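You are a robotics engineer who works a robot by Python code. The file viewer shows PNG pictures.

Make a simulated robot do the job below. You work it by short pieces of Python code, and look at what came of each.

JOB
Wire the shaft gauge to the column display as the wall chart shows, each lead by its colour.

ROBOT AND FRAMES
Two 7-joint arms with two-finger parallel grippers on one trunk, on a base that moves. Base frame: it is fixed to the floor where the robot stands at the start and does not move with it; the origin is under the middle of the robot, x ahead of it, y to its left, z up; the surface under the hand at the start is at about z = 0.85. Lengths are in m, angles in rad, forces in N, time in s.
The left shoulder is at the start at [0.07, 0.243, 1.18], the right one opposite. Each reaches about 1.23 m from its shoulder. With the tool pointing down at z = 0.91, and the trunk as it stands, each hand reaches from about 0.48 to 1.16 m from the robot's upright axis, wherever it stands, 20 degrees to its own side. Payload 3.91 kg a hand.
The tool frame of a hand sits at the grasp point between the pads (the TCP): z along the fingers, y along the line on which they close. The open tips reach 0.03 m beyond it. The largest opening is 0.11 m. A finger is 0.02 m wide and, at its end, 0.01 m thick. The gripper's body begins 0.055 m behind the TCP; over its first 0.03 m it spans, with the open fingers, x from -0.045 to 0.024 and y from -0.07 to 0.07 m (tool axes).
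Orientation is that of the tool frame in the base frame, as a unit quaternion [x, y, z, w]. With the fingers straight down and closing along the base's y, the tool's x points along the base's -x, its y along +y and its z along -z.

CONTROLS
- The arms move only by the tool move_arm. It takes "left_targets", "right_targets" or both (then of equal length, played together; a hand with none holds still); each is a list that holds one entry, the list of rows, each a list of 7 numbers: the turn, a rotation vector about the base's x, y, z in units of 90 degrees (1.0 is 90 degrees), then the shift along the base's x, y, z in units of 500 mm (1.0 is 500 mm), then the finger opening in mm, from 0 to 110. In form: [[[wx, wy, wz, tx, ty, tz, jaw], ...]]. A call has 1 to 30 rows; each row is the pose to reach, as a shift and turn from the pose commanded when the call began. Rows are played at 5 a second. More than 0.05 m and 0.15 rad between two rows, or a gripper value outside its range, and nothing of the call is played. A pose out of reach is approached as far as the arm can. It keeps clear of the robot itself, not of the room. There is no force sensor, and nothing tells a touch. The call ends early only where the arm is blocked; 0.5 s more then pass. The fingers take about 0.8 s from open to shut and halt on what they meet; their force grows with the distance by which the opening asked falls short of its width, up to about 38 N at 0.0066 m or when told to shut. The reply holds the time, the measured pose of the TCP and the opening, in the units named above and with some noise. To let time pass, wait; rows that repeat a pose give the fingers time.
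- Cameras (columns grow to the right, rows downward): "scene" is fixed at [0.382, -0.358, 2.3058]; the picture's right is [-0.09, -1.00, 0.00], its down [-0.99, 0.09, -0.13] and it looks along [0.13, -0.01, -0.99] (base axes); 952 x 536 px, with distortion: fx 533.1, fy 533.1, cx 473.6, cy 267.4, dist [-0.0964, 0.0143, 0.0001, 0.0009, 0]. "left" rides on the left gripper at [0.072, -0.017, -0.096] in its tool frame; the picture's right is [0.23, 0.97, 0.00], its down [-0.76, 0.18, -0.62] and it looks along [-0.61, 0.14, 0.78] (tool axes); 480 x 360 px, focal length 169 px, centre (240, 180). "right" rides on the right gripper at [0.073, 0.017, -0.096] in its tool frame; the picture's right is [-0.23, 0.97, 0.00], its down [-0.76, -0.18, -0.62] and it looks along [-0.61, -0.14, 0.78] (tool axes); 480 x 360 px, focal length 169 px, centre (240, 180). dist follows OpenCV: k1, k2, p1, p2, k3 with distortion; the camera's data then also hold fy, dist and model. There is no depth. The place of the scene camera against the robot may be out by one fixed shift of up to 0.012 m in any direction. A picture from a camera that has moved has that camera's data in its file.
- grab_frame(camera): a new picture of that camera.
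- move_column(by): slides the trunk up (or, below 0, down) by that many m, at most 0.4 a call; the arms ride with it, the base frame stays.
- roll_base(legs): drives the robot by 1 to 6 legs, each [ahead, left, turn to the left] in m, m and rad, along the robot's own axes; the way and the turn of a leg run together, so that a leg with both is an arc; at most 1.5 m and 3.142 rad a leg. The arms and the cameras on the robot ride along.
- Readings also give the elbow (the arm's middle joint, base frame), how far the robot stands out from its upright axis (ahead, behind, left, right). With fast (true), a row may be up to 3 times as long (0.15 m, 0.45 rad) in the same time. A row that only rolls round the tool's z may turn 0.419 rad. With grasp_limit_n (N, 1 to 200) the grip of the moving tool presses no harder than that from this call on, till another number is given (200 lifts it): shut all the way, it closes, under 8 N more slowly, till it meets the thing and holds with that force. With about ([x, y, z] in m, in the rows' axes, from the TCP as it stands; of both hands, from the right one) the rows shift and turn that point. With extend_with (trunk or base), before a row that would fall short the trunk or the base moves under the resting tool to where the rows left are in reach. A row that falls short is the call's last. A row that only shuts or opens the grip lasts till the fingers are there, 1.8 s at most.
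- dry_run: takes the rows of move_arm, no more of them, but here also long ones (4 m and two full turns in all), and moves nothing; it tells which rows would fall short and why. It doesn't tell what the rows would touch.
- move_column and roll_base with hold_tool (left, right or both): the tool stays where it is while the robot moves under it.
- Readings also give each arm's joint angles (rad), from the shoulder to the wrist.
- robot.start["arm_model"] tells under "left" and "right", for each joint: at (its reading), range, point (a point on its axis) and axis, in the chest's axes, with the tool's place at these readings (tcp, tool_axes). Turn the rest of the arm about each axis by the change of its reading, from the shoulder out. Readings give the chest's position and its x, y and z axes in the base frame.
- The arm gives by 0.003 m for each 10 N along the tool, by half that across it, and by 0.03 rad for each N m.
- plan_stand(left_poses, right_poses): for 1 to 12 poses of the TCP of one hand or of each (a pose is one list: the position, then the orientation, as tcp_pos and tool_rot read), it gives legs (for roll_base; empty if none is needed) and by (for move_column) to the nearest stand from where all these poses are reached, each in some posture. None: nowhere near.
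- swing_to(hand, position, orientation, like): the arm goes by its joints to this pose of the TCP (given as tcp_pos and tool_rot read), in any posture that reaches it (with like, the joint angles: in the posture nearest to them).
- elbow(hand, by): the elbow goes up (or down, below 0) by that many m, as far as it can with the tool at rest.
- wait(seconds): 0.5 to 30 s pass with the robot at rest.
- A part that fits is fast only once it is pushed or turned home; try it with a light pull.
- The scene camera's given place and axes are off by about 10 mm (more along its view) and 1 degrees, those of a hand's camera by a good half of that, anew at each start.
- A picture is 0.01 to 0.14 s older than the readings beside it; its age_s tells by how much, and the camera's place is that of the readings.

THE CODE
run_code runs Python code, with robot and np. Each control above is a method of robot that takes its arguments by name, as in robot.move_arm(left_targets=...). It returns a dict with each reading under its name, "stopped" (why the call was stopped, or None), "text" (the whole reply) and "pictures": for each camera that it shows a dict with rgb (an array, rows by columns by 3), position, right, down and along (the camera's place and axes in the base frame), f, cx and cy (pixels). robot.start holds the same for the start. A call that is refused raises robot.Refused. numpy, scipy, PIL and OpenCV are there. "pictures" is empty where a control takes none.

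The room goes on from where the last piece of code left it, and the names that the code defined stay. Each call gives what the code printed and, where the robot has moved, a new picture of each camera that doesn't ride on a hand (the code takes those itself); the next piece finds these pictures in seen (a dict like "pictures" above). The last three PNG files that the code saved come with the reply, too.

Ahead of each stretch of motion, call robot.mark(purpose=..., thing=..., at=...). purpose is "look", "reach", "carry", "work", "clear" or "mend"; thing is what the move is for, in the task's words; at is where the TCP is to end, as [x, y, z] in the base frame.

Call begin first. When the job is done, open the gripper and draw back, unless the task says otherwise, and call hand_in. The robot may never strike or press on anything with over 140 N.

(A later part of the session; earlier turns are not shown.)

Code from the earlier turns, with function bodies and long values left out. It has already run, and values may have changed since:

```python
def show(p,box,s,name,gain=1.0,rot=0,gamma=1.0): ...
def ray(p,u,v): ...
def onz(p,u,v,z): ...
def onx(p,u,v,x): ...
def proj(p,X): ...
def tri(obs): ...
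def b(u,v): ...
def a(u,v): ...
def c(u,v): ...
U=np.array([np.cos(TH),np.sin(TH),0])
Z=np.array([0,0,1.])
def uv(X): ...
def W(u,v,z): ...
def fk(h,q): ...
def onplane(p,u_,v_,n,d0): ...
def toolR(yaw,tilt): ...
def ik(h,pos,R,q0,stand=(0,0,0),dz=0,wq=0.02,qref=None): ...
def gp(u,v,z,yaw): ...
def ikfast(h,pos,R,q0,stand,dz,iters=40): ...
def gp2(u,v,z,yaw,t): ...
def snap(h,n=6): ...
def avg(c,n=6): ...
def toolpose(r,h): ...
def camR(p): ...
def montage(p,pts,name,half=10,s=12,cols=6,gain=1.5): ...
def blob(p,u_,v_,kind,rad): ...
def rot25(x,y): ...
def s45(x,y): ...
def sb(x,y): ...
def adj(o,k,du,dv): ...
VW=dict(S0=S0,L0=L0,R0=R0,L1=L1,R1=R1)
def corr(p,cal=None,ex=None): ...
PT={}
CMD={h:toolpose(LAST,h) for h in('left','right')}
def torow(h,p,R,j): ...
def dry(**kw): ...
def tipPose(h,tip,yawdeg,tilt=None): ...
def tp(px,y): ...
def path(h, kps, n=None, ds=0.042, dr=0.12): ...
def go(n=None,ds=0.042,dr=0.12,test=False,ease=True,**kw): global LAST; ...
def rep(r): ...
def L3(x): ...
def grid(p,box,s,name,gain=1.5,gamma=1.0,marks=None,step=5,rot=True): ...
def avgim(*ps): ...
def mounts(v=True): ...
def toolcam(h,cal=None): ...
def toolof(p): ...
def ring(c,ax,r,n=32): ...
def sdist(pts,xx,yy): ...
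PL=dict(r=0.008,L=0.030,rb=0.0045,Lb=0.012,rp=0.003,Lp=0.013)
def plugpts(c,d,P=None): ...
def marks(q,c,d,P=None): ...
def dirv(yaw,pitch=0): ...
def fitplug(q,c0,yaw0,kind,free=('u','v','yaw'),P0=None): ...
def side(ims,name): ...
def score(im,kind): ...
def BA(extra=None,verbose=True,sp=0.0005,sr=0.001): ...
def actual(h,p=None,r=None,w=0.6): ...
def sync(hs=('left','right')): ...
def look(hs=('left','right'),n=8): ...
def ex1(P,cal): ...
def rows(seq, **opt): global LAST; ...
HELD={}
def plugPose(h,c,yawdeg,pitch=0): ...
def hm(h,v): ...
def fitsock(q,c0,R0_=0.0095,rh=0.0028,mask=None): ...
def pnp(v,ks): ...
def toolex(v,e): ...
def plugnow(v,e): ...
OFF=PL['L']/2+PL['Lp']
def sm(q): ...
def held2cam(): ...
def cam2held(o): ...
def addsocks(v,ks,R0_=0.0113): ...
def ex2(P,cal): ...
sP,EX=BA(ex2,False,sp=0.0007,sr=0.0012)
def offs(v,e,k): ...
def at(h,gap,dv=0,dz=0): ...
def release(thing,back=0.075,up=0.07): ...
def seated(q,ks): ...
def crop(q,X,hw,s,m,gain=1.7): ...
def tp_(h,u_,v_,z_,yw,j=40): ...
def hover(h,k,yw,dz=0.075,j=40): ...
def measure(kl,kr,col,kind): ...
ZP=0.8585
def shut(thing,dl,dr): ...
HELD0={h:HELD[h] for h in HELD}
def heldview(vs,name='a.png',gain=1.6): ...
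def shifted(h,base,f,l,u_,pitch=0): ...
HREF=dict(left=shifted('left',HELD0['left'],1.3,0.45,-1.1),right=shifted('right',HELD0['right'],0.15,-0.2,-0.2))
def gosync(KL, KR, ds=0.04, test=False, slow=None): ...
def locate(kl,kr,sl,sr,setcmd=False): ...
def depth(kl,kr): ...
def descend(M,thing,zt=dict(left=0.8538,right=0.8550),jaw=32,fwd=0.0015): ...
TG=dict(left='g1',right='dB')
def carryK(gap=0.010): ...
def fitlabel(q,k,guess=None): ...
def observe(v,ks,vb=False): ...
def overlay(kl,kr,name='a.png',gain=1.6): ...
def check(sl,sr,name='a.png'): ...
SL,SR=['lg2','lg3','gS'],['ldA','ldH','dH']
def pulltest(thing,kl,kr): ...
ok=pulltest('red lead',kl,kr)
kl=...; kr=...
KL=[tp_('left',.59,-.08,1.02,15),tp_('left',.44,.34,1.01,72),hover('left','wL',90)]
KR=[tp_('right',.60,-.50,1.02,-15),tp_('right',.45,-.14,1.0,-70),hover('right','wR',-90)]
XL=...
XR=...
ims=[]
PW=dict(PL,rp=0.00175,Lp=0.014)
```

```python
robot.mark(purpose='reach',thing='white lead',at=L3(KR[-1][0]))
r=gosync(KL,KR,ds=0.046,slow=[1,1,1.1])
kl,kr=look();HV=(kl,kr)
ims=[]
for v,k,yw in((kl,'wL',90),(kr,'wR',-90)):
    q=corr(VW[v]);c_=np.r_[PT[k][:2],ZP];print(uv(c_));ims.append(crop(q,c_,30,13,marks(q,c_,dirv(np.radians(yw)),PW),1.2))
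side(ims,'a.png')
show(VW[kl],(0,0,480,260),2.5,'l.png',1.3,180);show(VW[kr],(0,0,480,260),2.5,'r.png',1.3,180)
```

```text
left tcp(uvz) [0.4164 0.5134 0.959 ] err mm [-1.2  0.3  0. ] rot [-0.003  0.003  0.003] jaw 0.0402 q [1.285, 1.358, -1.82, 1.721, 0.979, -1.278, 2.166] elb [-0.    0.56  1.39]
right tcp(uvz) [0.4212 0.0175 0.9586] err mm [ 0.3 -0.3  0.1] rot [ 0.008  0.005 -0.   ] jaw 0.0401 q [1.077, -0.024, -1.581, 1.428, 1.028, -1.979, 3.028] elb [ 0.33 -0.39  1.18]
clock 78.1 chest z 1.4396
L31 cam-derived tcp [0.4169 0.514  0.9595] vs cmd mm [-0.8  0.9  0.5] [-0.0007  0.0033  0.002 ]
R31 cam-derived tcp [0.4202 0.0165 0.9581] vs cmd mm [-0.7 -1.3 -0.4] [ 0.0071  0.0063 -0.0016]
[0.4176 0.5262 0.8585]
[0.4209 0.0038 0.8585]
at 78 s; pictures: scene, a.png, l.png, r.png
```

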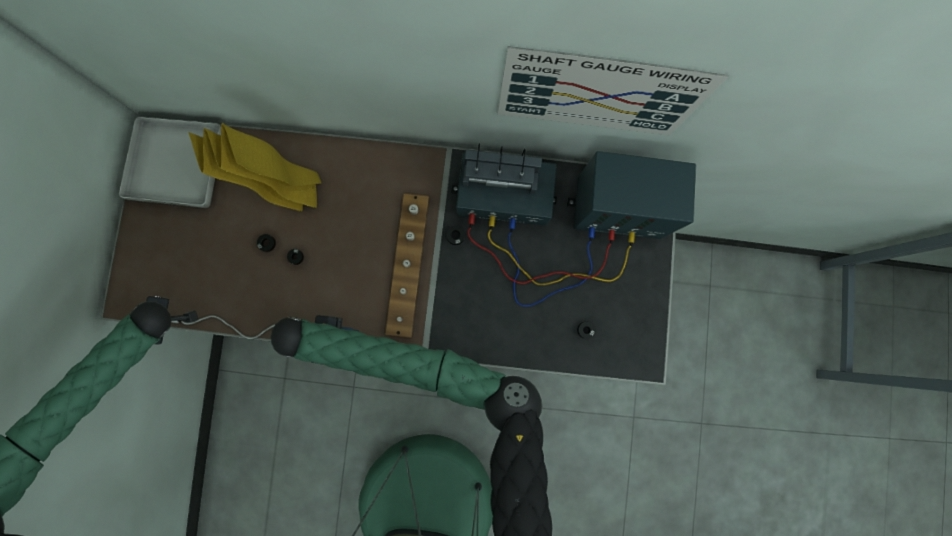

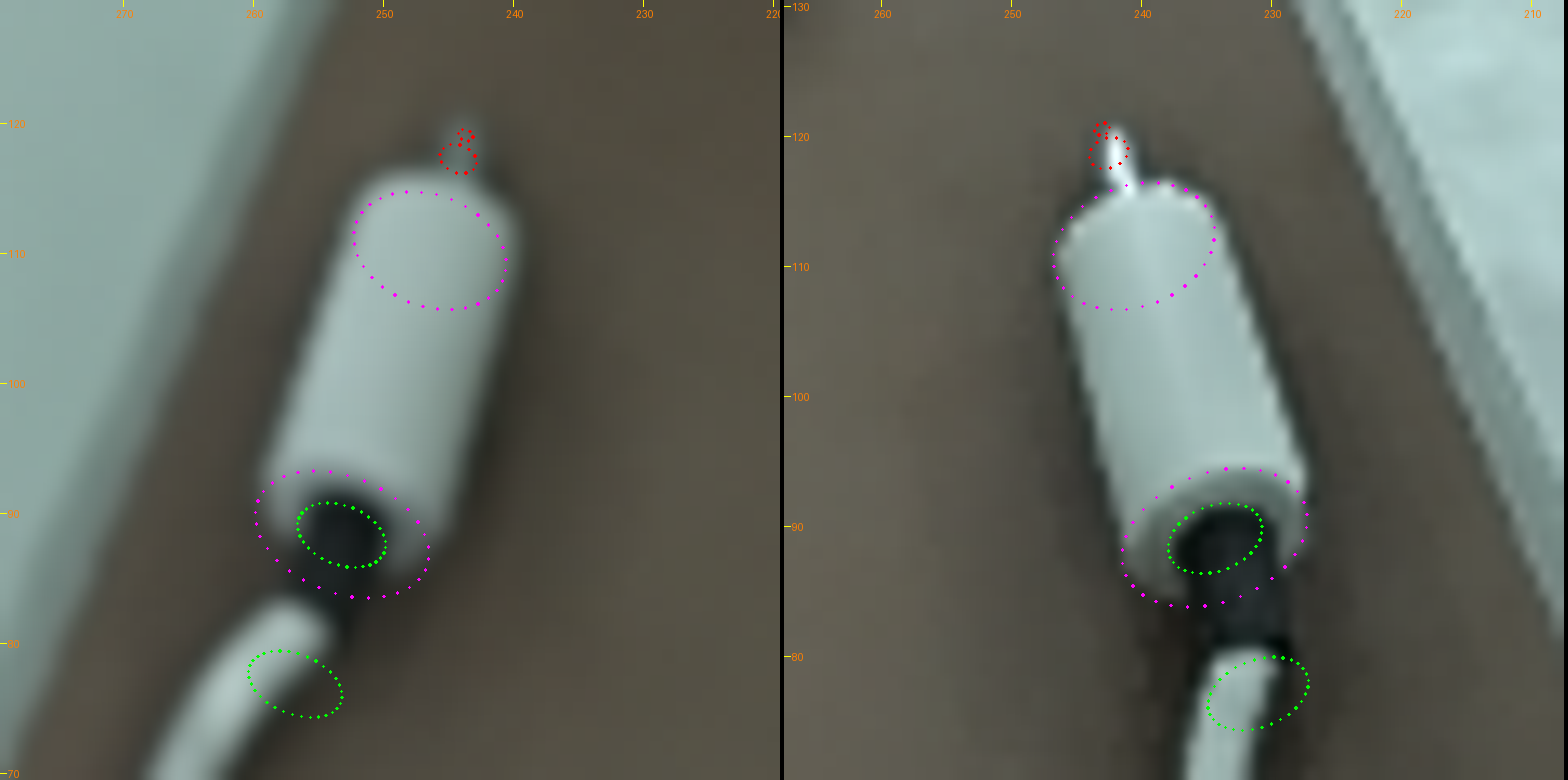

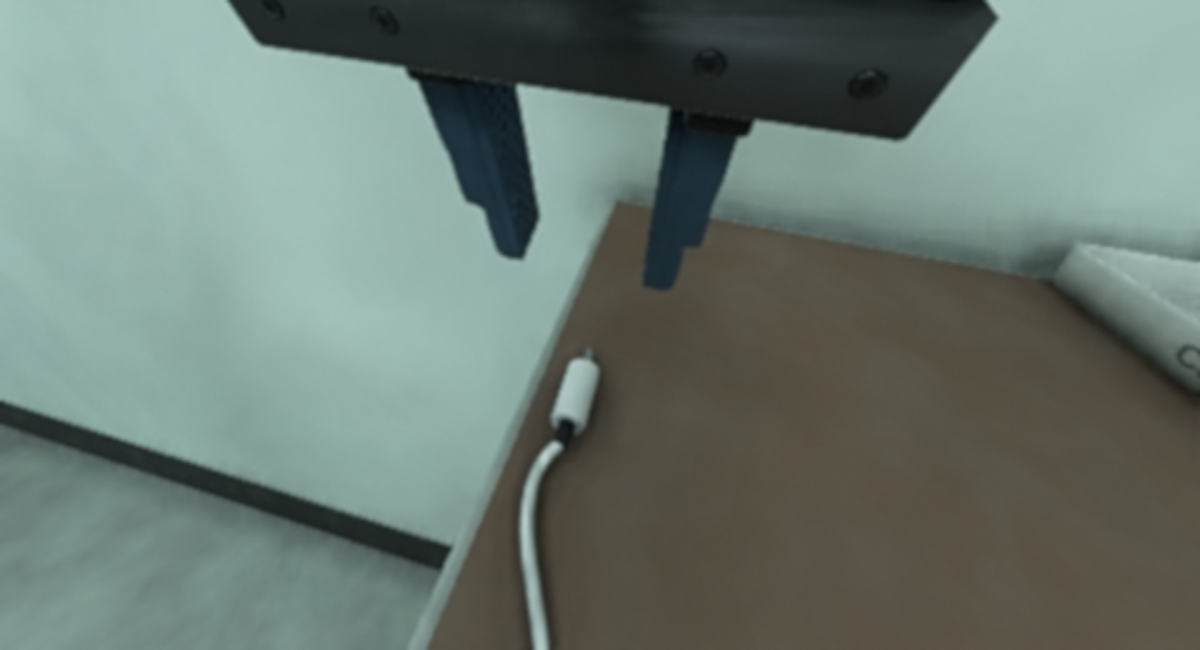

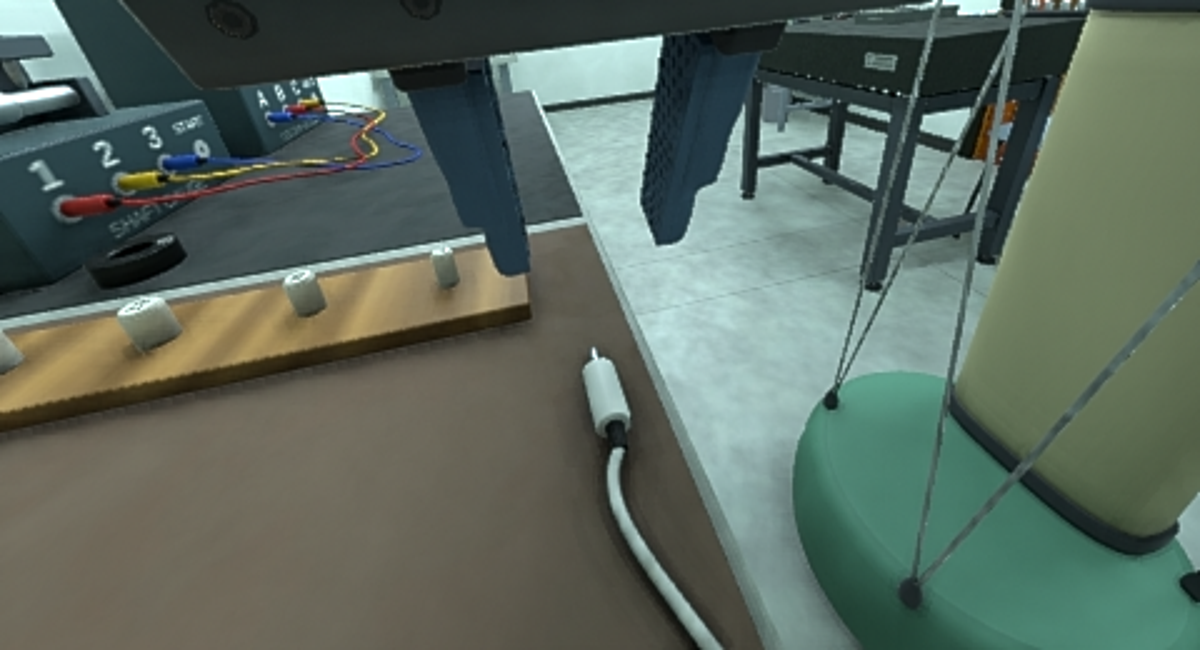

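```python
M={'left':(W(0.4180,0.5282,ZP),np.radians(90)),'right':(W(0.4206,0.0040,ZP),np.radians(-90))}
dry(left=[hover('left','wL',90,-0.003)[:2]],right=[hover('right','wR',-90,-0.003)[:2]])
DV=descend(M,'white lead',zt=dict(left=0.8540,right=0.8545))
```

```text
every row is in reach
left tcp(uvz) [0.4203 0.5173 0.8814] err mm [2.3 0.8 0.4] rot [ 0.004 -0.001 -0.005] jaw 0.0363 q [1.178, 1.281, -1.831, 1.613, 0.937, -1.171, 2.21] elb [0.03 0.55 1.36]
right tcp(uvz) [0.419  0.0164 0.8817] err mm [-1.6 -0.1  0.7] rot [-0.006 -0.003 -0.   ] jaw 0.0318 q [1.018, -0.049, -1.641, 1.319, 0.96, -1.888, 2.997] elb [ 0.31 -0.38  1.16]
clock 79.9 chest z 1.4401
L32 cam-derived tcp [0.421  0.5172 0.8815] vs cmd mm [3.  0.7 0.5] [ 0.0021 -0.0015 -0.004 ]
R32 cam-derived tcp [0.4192 0.0164 0.8817] vs cmd mm [-1.4 -0.2  0.7] [-0.0042 -0.0049 -0.0021]
at 80 s; pictures: scene, a.png
```

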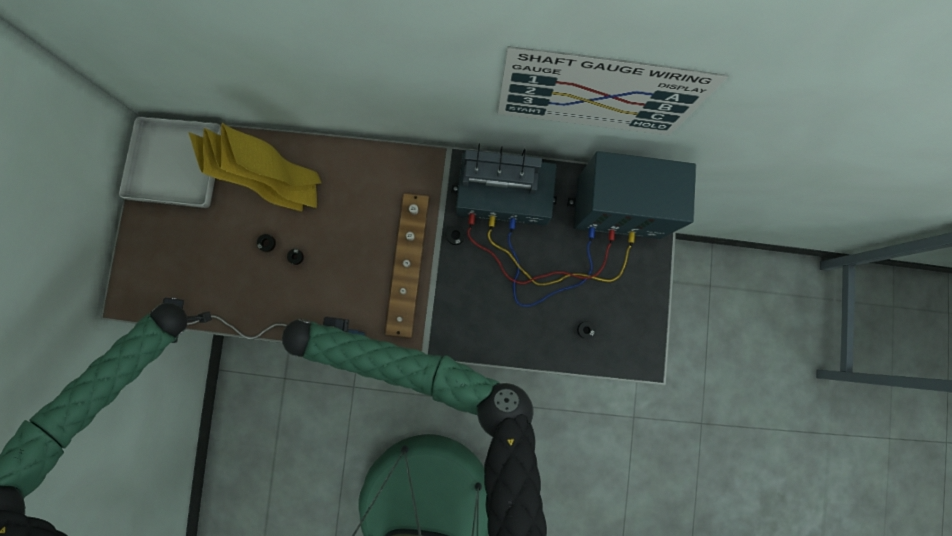

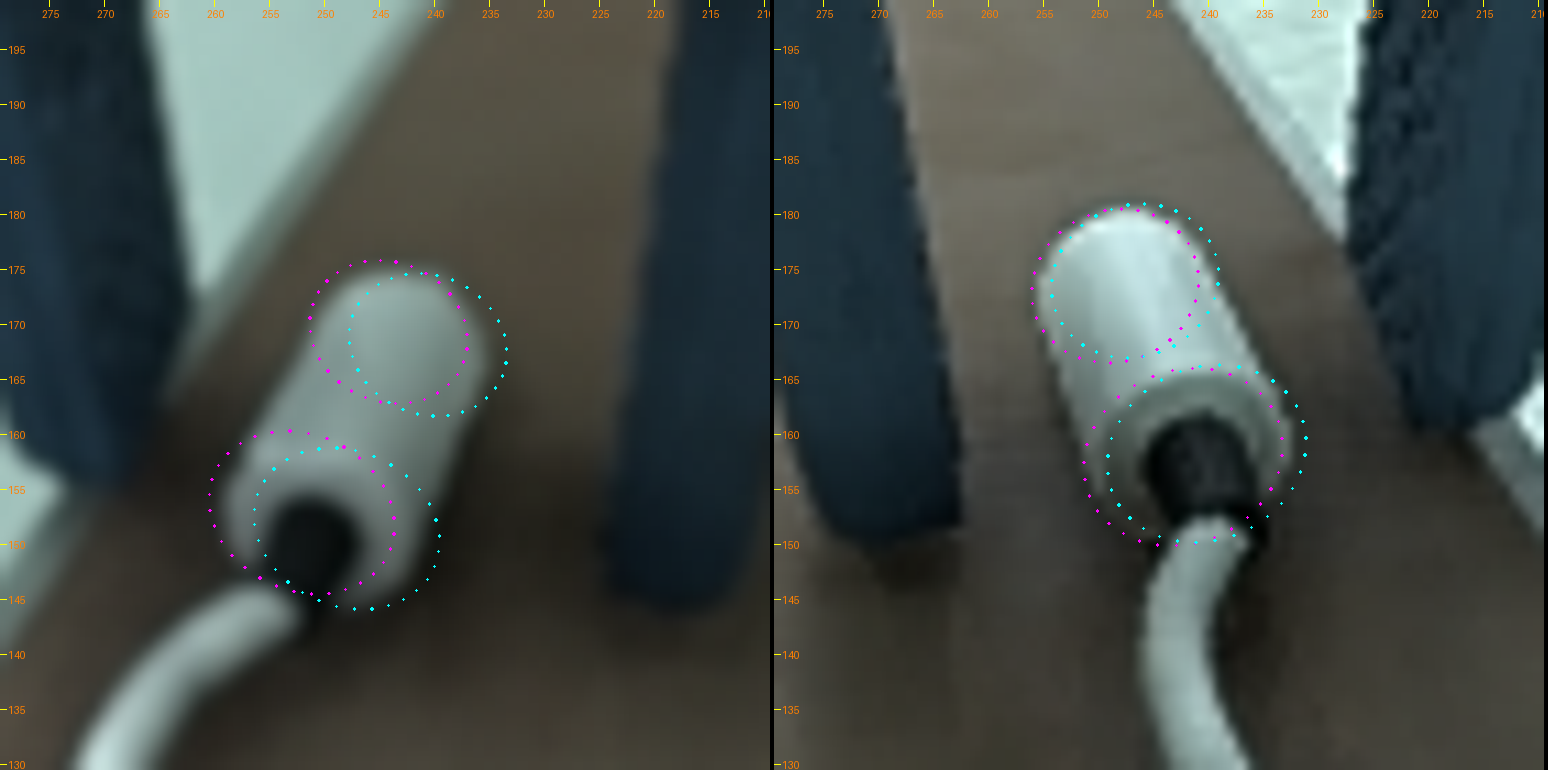

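```python
CV=shut('white lead',(-0.0015,0,0),(0.0008,0,-0.0005))
HELD.update(HELD0);heldview(CV,gain=1.3)
```

```text
left tcp(uvz) [0.4203 0.5166 0.8819] err mm [3.8 0.  0.9] rot [ 0.003  0.001 -0.005] jaw 0.012 q [1.178, 1.283, -1.831, 1.616, 0.939, -1.173, 2.21] elb [0.03 0.55 1.36]
right tcp(uvz) [0.4195 0.0169 0.8818] err mm [-1.9  0.3  1.3] rot [-0.007  0.001 -0.   ] jaw 0.0123 q [1.018, -0.052, -1.639, 1.312, 0.962, -1.892, 2.991] elb [ 0.31 -0.38  1.16]
clock 80.8 chest z 1.4401
L33 cam-derived tcp [0.4175 0.5169 0.883 ] vs cmd mm [1.  0.4 2. ] [ 0.0041  0.0018 -0.0045]
R33 cam-derived tcp [0.4198 0.0171 0.882 ] vs cmd mm [-1.6  0.5  1.5] [-0.0089  0.0014 -0.0024]
at 81 s; pictures: scene, a.png
```

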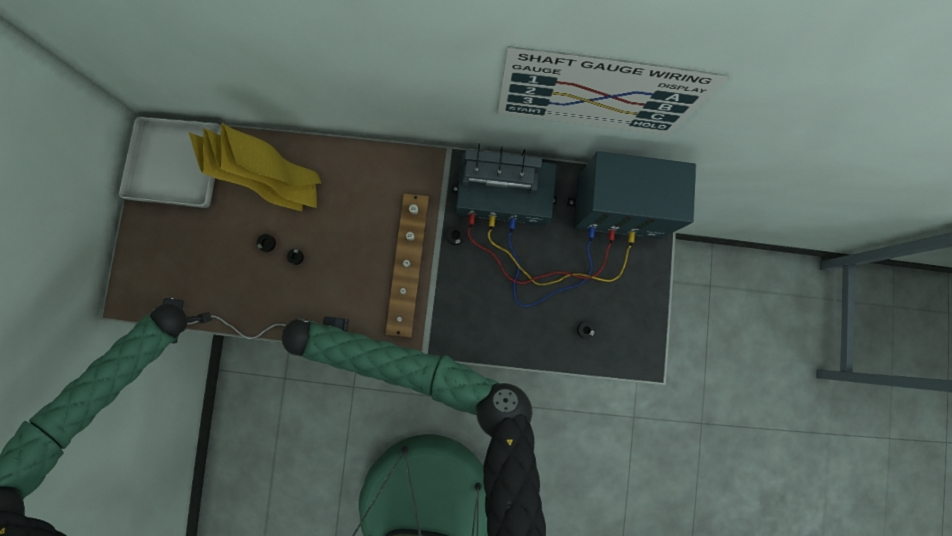

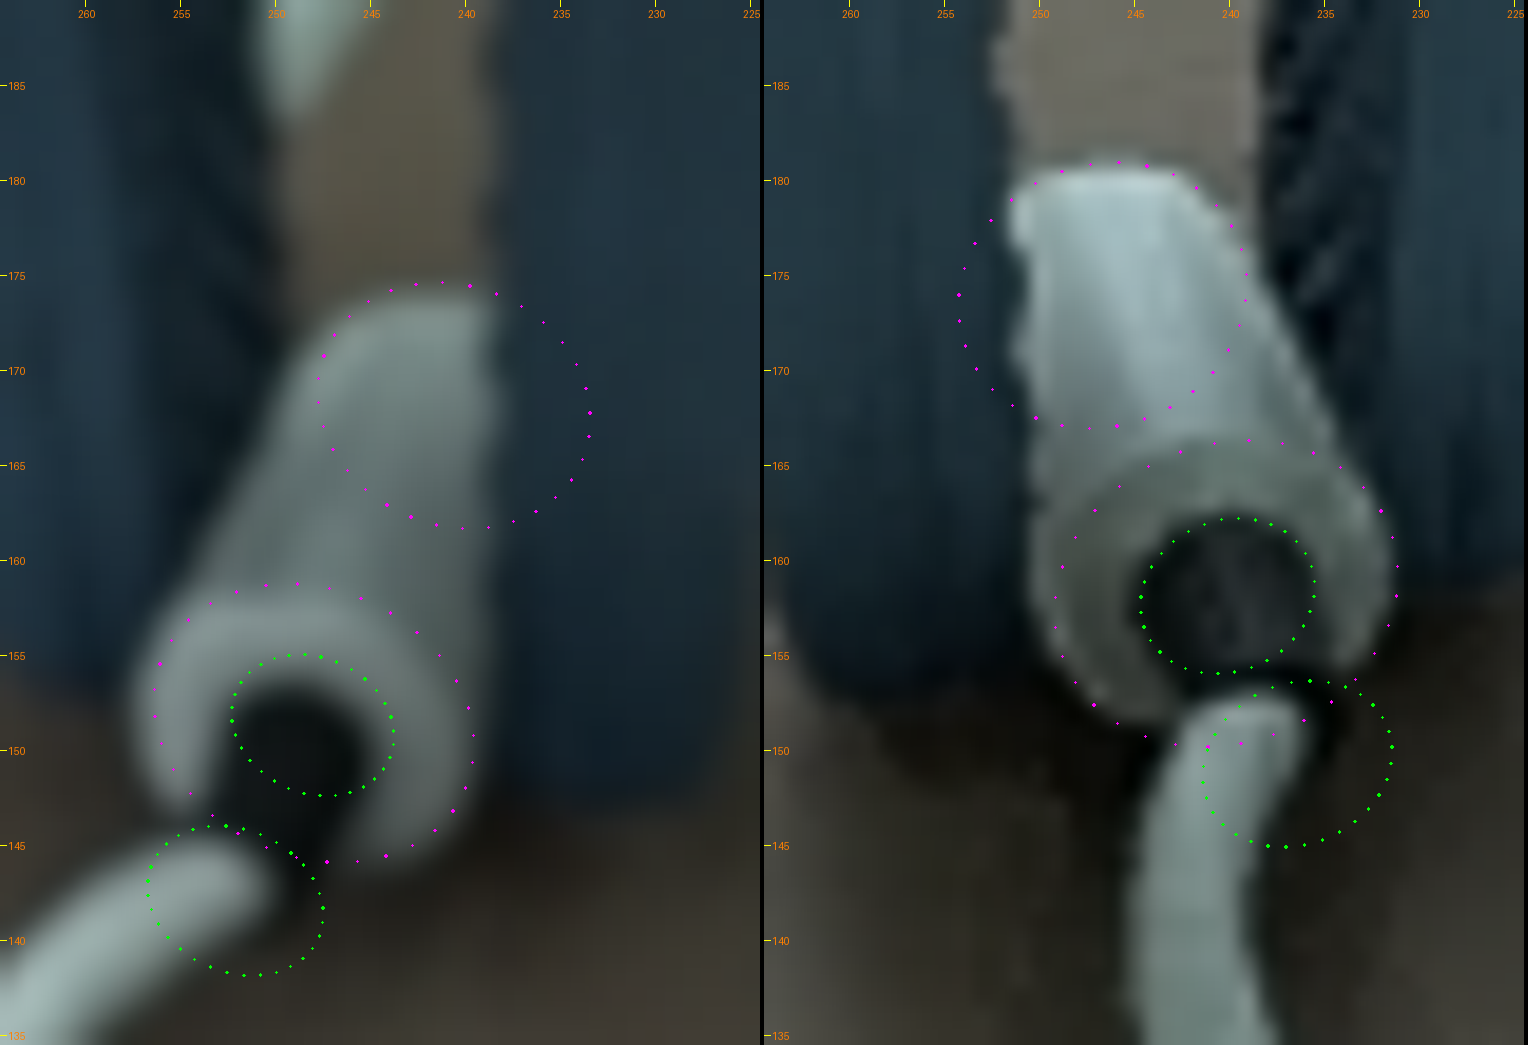

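```python
HELD['left']=shifted('left',HREF['left'],-0.3,0.25,-0.6);HELD['right']=shifted('right',HREF['right'],0.2,0.25,0.0)
PL.update(rp=0.00175,Lp=0.014);OFF=PL['L']/2+PL['Lp']
TG=dict(left='gS',right='dH')
KL,KR=carryK(0.009)
KL[0]=plugPose('left',W(0.425,0.505,0.95),87)+(0,);KR[0]=plugPose('right',W(0.428,-0.003,0.95),-85)+(0,)
for K_,h in((KL,'left'),(KR,'right')):
    for i,dz in((2,0.02),(3,0.025)): K_[i]=(K_[i][0]+dz*Z,K_[i][1],0)
o=gosync(KL,KR,ds=0.048,test=True,slow=[1.1,1,1,1,1,1.4])
print(np.round([uv(x[0]) for x in o['right']],2)[::3])
```

```text
34 every row is in reach
plug distance [0.52 0.52 0.51 0.5  0.49 0.49 0.48 0.47 0.46 0.46 0.45 0.44 0.44 0.43
 0.42 0.41 0.41 0.4  0.39 0.39 0.38 0.37 0.36 0.35 0.35 0.34 0.34 0.33
 0.33 0.32 0.32 0.32 0.32 0.32]
[[ 0.42  0.02  0.9 ]
 [ 0.43 -0.    1.  ]
 [ 0.46 -0.08  1.07]
 [ 0.48 -0.17  1.11]
 [ 0.5  -0.27  1.12]
 [ 0.52 -0.37  1.13]
 [ 0.55 -0.47  1.14]
 [ 0.57 -0.58  1.13]
 [ 0.6  -0.69  1.12]
 [ 0.62 -0.74  1.07]
 [ 0.69 -0.74  0.96]
 [ 0.74 -0.74  0.92]]
at 81 s; pictures: scene
```

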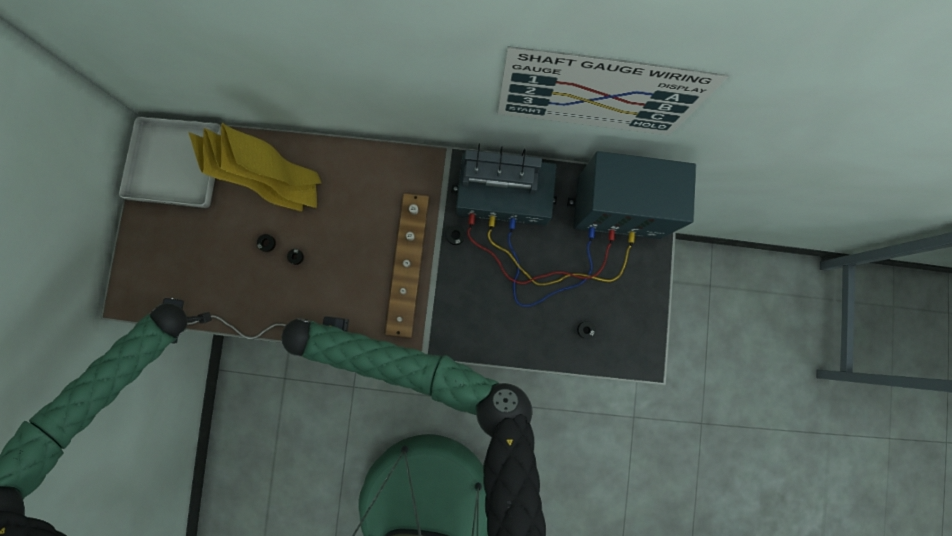

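```python
gv,dv=uv(PT['gS'])[1],uv(PT['dH'])[1]
def PP(h,u_,v_,z_,yw): return plugPose(h,W(u_,v_,z_),yw)+(0,)
KL2=KL[:2]+[PP('left',.575,-.11,1.11,33),PP('left',.665,gv+.03,1.07,4),PP('left',.722,gv,.945,0)]
KR2=KR[:2]+[PP('right',.575,-.50,1.11,-33),PP('right',.665,dv+.015,1.07,-4),PP('right',.722,dv,.945,0)]
o=gosync(KL2,KR2,ds=0.0485,test=True,slow=[1.05,1,1,1,1])
idx=np.unique(np.round(np.linspace(0,len(o['left'])-1,29)).astype(int))
res=robot.dry_run(**{h+'_targets':[[torow(h,*o[h][i]) for i in idx]+[torow(h,*at(h,-0.024))]] for h in o})['text'];print(res,len(o['left']))
```

```text
30 every row is in reach
plug distance [0.52 0.52 0.51 0.5  0.49 0.48 0.48 0.47 0.46 0.45 0.45 0.44 0.43 0.42
 0.42 0.41 0.4  0.4  0.39 0.38 0.37 0.37 0.36 0.35 0.34 0.34 0.33 0.33
 0.32 0.32]
every row is in reach 30
at 81 s; pictures: scene
```

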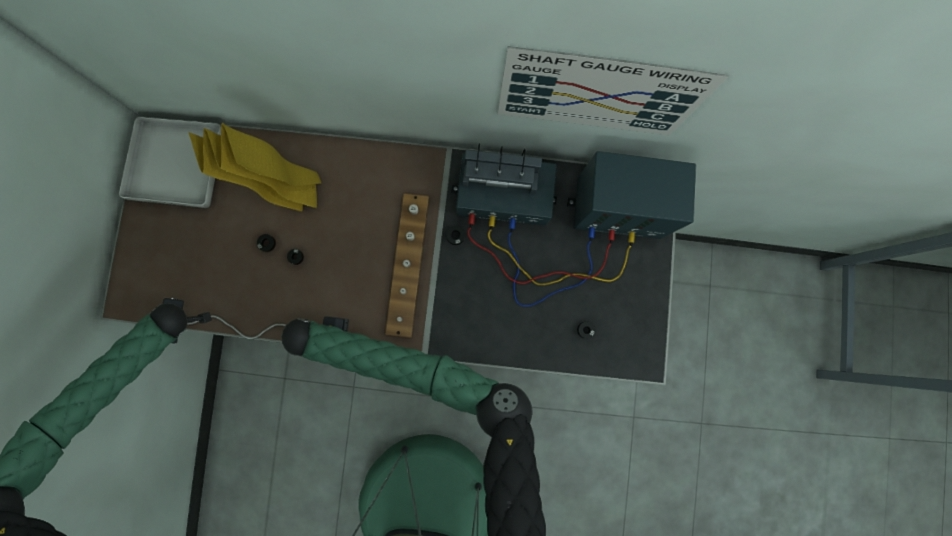

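```python
robot.mark(purpose='carry',thing='white lead',at=L3(at('right',0.006)[0]))
r=gosync(KL2,KR2,ds=0.0485,slow=[1.05,1,1,1,1])
kl,kr=look()
for v,n in((kl,'l.png'),(kr,'r.png')): grid(corr(VW[v]),(0,20,480,240),3,n,1.5,marks=sm(corr(VW[v])),step=20)
heldview((kl,kr),gain=1.3)
```

```text
left tcp(uvz) [ 0.7094 -0.4221  0.9682] err mm [-0.3 -1.2 -2.4] rot [-0.007  0.005  0.003] jaw 0.012 q [1.309, -0.01, -1.752, 1.063, 0.965, -1.115, 1.297] elb [0.37 0.   1.29]
right tcp(uvz) [ 0.7108 -0.7434  0.9662] err mm [ 0.9 -0.1 -2. ] rot [ 0.006 -0.    -0.003] jaw 0.0124 q [1.415, 0.96, -1.911, 1.326, 1.306, -0.651, 0.567] elb [ 0.18 -0.86  1.38]
clock 88.0 chest z 1.4391
L34 cam-derived tcp [ 0.7083 -0.4213  0.9684] vs cmd mm [-1.4 -0.5 -2.2] [-0.0071  0.0043  0.0048]
R34 cam-derived tcp [ 0.7113 -0.7426  0.9655] vs cmd mm [ 1.4  0.7 -2.7] [ 0.0059  0.003  -0.0038]
at 88 s; pictures: scene, l.png, r.png, a.png
```

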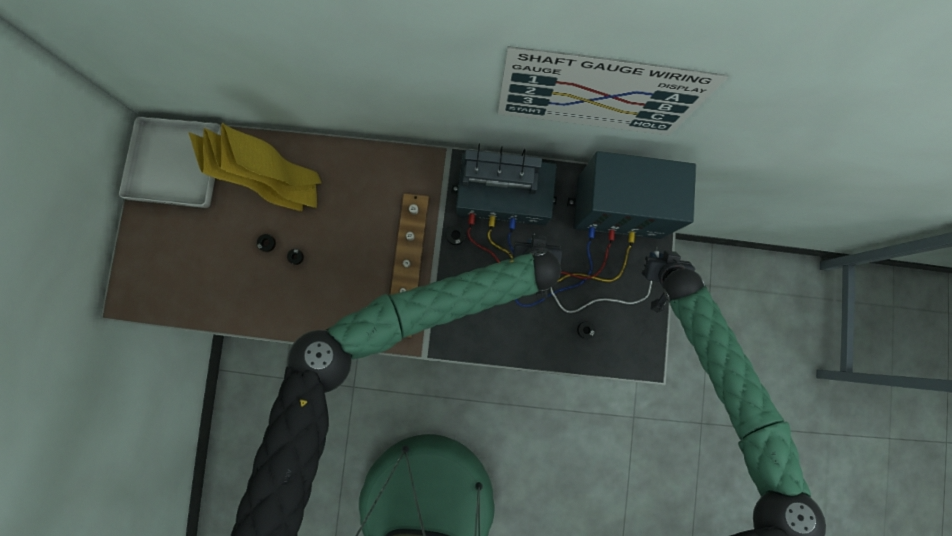

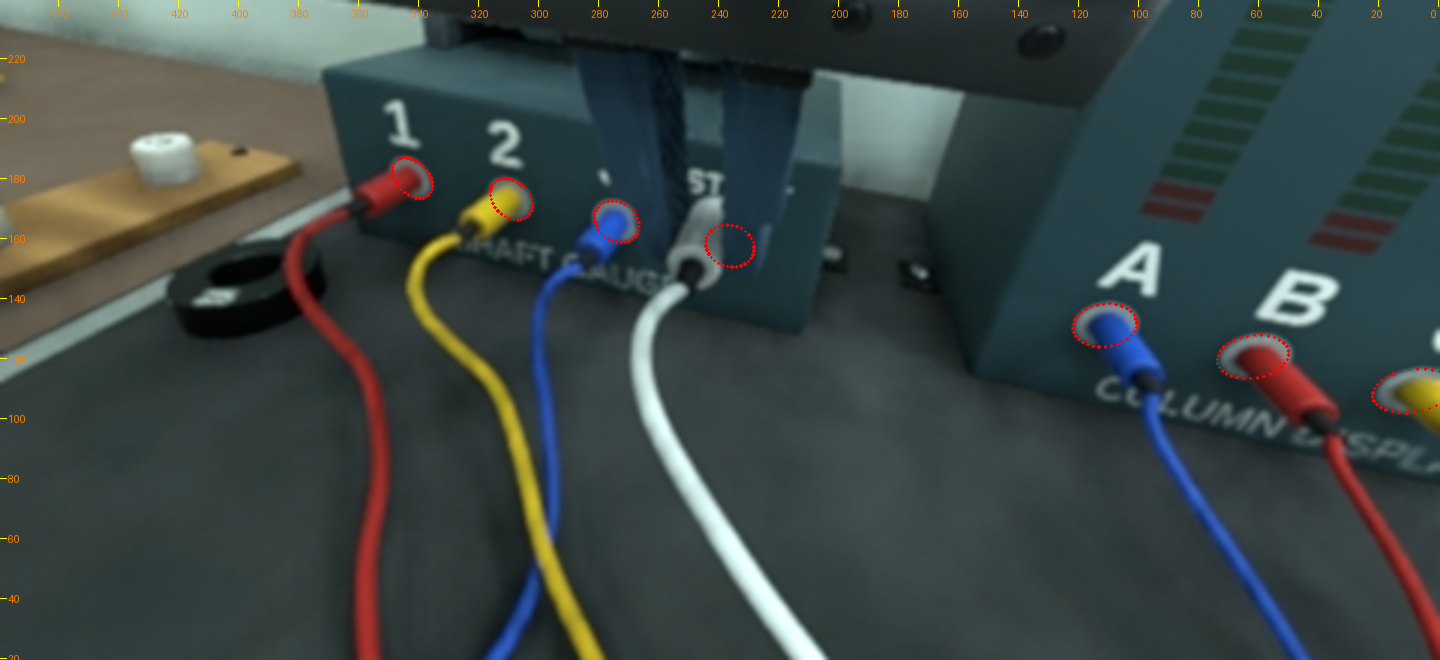

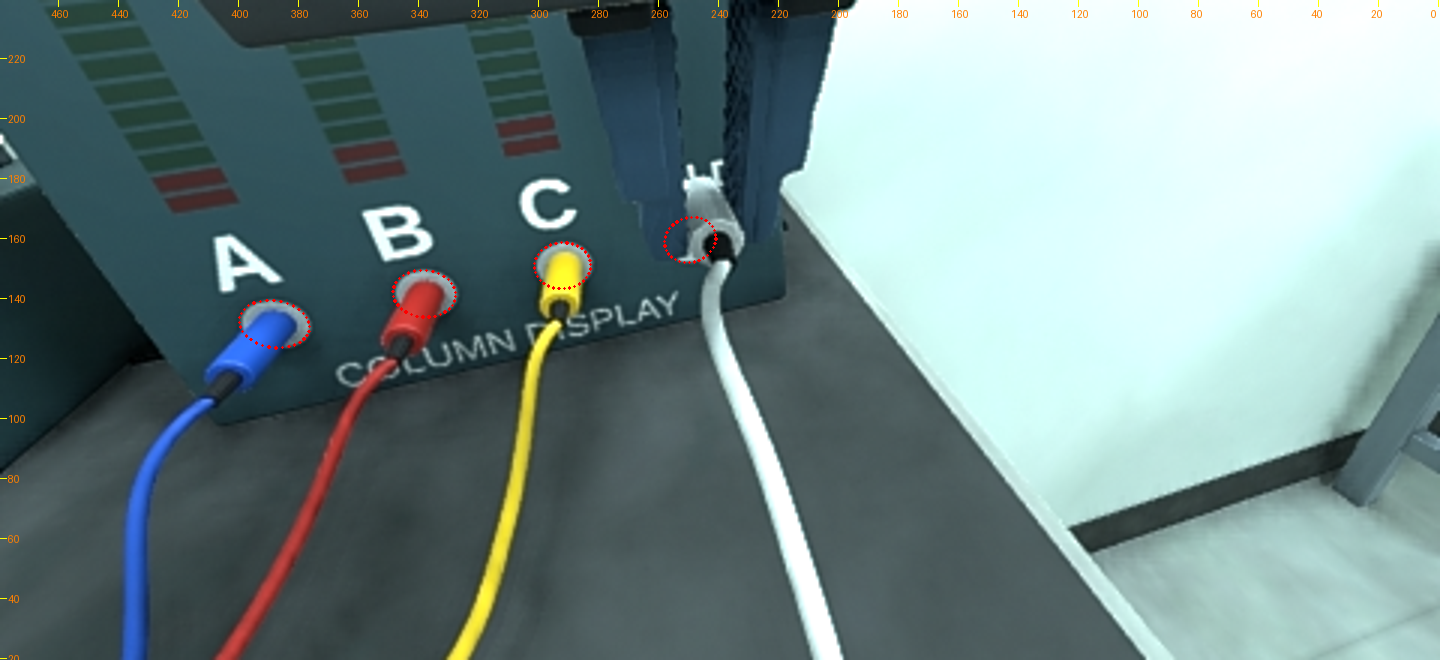

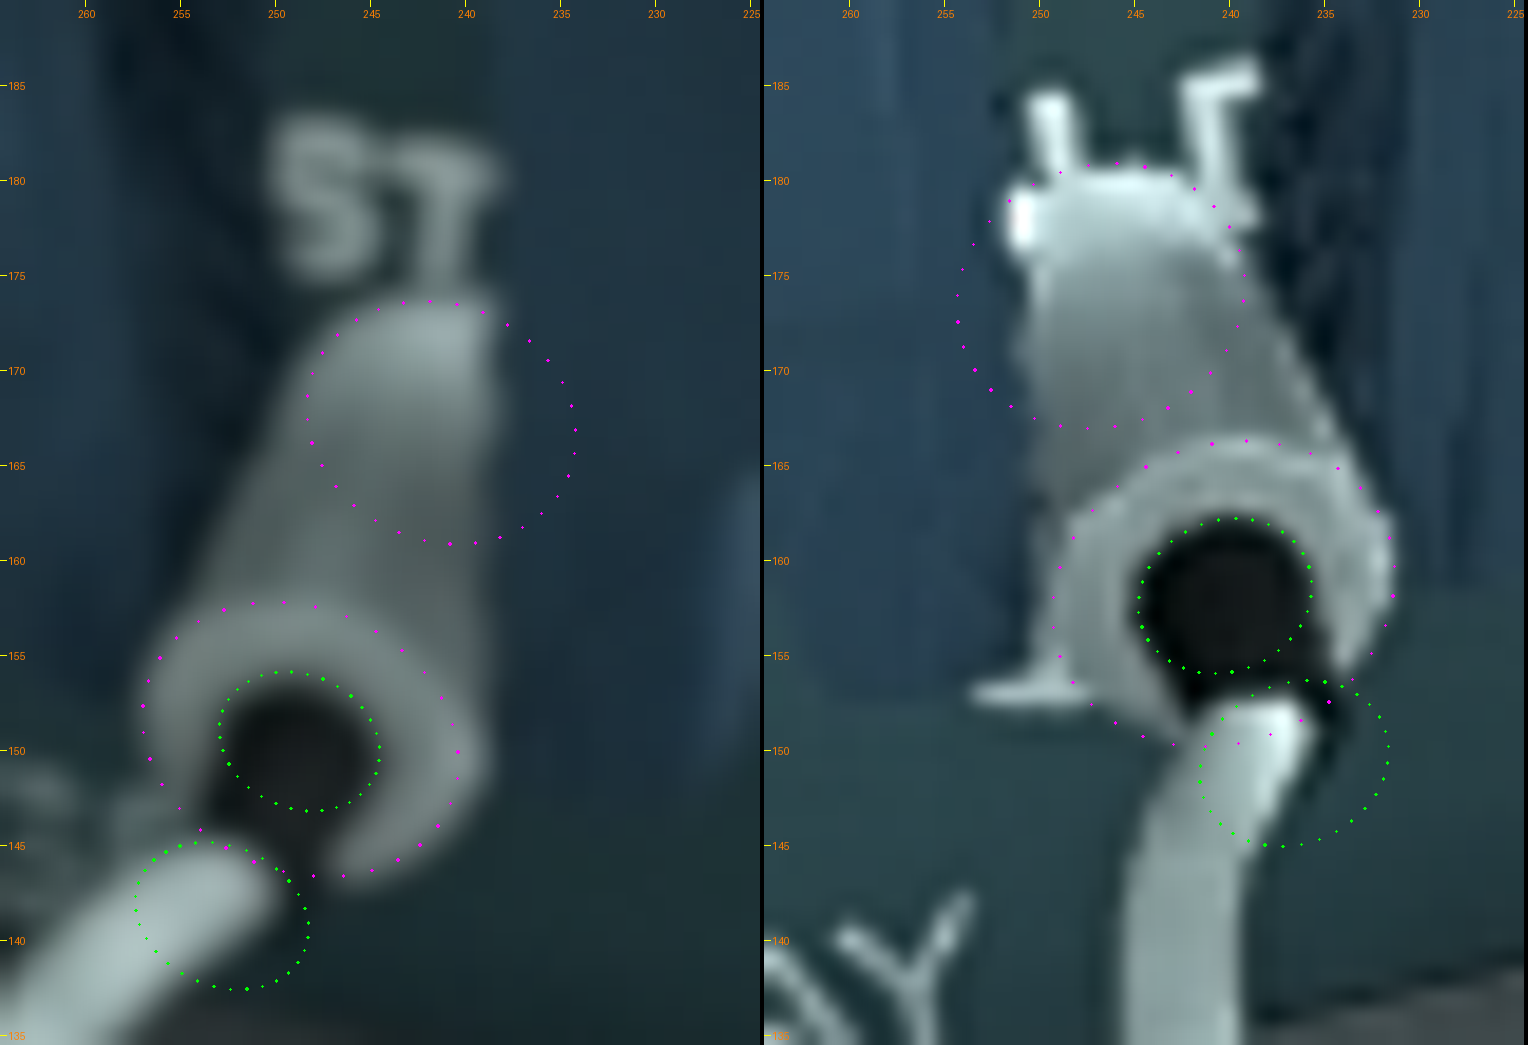

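```python
observe(kl,['lg1','lg2','ldA','ldB'],True);observe(kr,['ldA','ldB','ldC'],True)
for h,v in(('left',kl),('right',kr)): CMD[h]=toolex(v,EX[v])
robot.mark(purpose='carry',thing='white lead',at=L3(at('right',0.006)[0]))
r=go(ds=0.016,**{h:[at(h,0.018,0,0.003),at(h,0.0065,0,0)] for h in TG})
kl,kr=look()
for v,n in((kl,'l.png'),(kr,'r.png')): grid(corr(VW[v]),(0,80,480,260),3,n,1.5,marks=sm(corr(VW[v])),step=20)
```

```text
lg1 [0.  1.  0.5]
    lg2 [-0.   0.6  1. ]
    ldA [-0.  -0.3  0.5]
    ldB [ 0.  -1.2  0.6]
L34 pnp res 0.27 tool-cmd mm [-0.49 -0.79 -3.27] rot [-0.0076  0.003   0.0061]
L34 gS pin tip - socket (u,v,z) mm [-42.44  -0.74  46.93] dir [ 1.     0.006 -0.003]
    ldA [ 0.  -0.5 -0.2]
    ldB [ 0.  -0.9 -0.1]
    ldC [-0.  -0.9  0.3]
R34 pnp res 0.17 tool-cmd mm [ 1.69  1.67 -2.98] rot [ 0.0064  0.0043 -0.0042]
R34 dH pin tip - socket (u,v,z) mm [-40.56   1.65  47.28] dir [ 1.    -0.004 -0.004]
left tcp(uvz) [ 0.7455 -0.4209  0.9209] err mm [0.4 0.  0.6] rot [ 0.003  0.002 -0.003] jaw 0.012 q [1.258, -0.086, -1.763, 0.85, 0.986, -1.026, 1.185] elb [ 0.36 -0.04  1.27]
right tcp(uvz) [ 0.7466 -0.7456  0.9171] err mm [ 1.  -2.2 -0.7] rot [0.004 0.006 0.009] jaw 0.0123 q [1.342, 0.86, -1.895, 1.145, 1.398, -0.593, 0.45] elb [ 0.22 -0.83  1.34]
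clock 89.7 chest z 1.4403
L35 cam-derived tcp [ 0.7451 -0.4198  0.9216] vs cmd mm [0.  1.1 1.3] [ 0.0013 -0.0004 -0.0021]
R35 cam-derived tcp [ 0.745  -0.7432  0.9171] vs cmd mm [-0.5  0.2 -0.7] [0.0038 0.0046 0.0073]
at 90 s; pictures: scene, l.png, r.png
```

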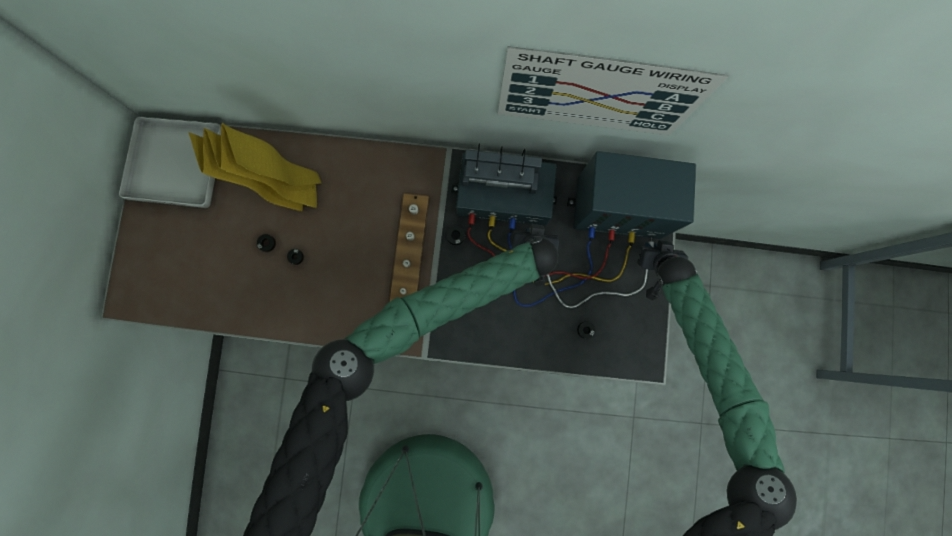

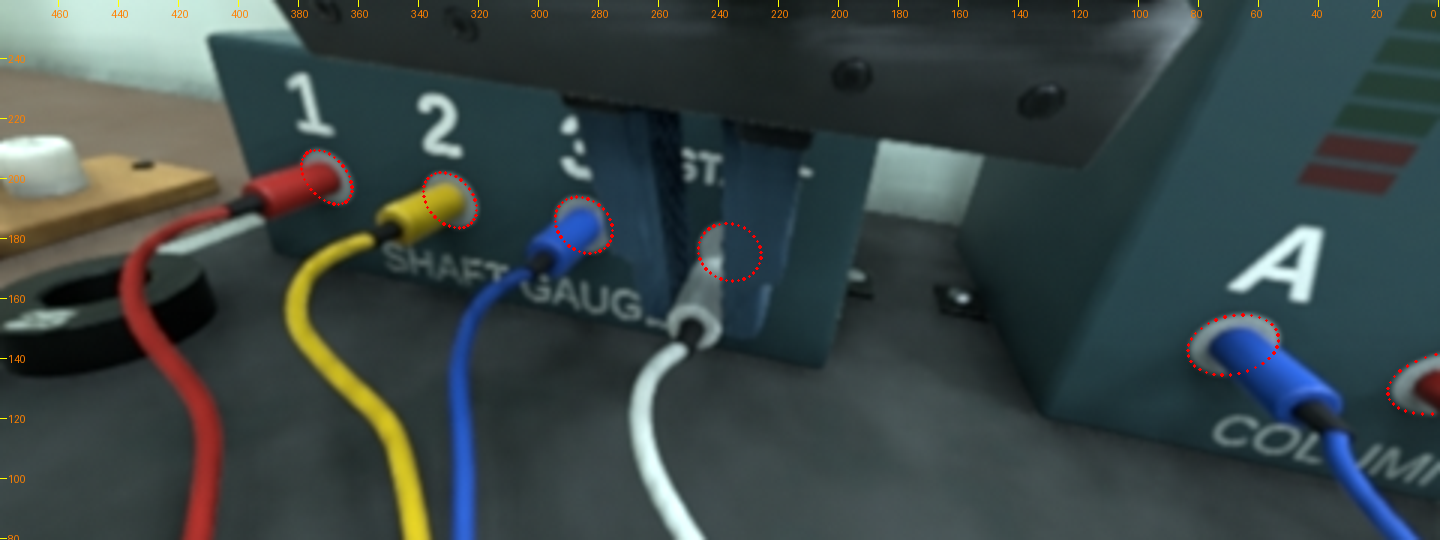

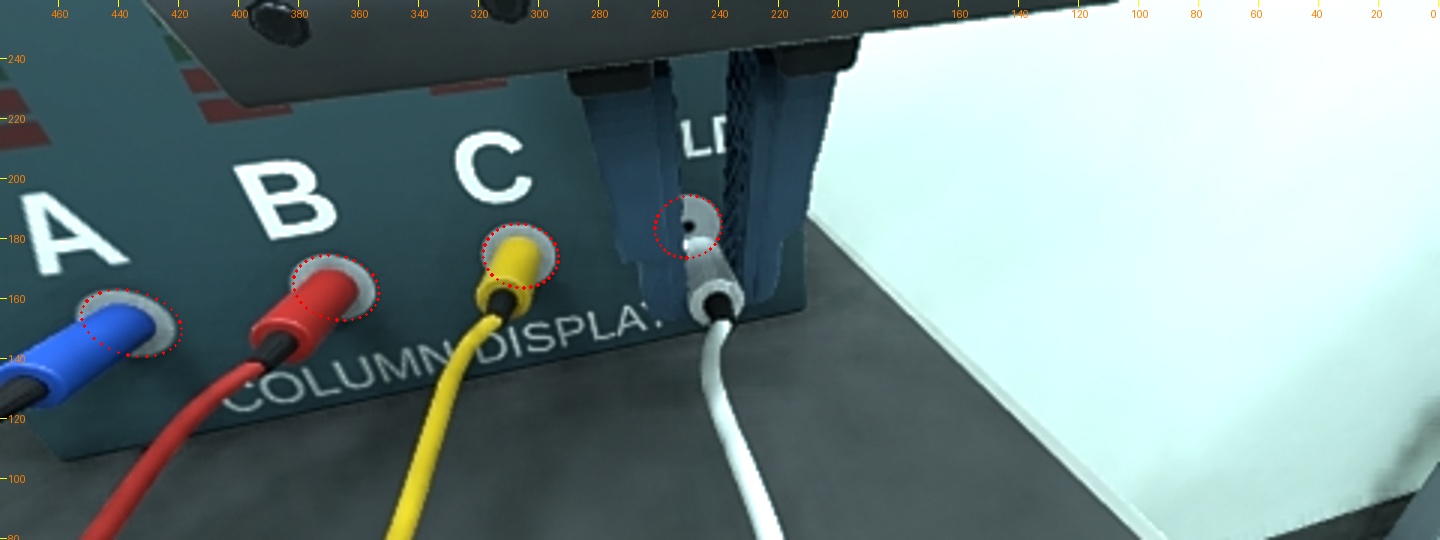

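```python
SL,SR=['lg1','lg2','ldA'],['ldB','ldC','ldA']
el,pl_=observe(kl,SL,True);er,pr_=observe(kr,SR,True);overlay(kl,kr,'a.png',1.4)
ql,qr=corr(VW[kl],None,EX[kl]),corr(VW[kr],None,EX[kr])
grid(ql,(270,160,410,220),11,'b.png',1.6,0.9,marks=seated(ql,['g1','g2','g3']),step=10)
grid(qr,(285,115,480,195),8,'c.png',1.4,0.9,marks=seated(qr,['dA','dB','dC']),step=10)
```

```text
lg1 [-0.  -0.3  0.1]
    lg2 [-0.  -0.2  0.5]
    ldA [-0.  -0.3  0.4]
L35 pnp res 0.15 tool-cmd mm [0.05 1.26 0.94] rot [ 0.0018  0.     -0.0017]
L35 gS pin tip - socket (u,v,z) mm [-6.45  1.24  0.94] dir [ 1.    -0.002 -0.   ]
    ldB [0.  0.7 0.5]
    ldC [0.  0.5 0.8]
    ldA [0.  1.3 0.4]
R35 pnp res 0.22 tool-cmd mm [ 0.17 -0.04 -1.6 ] rot [0.0037 0.0056 0.0058]
R35 dH pin tip - socket (u,v,z) mm [-6.46  0.28 -1.83] dir [ 1.     0.006 -0.006]
at 90 s; pictures: a.png, b.png, c.png
```

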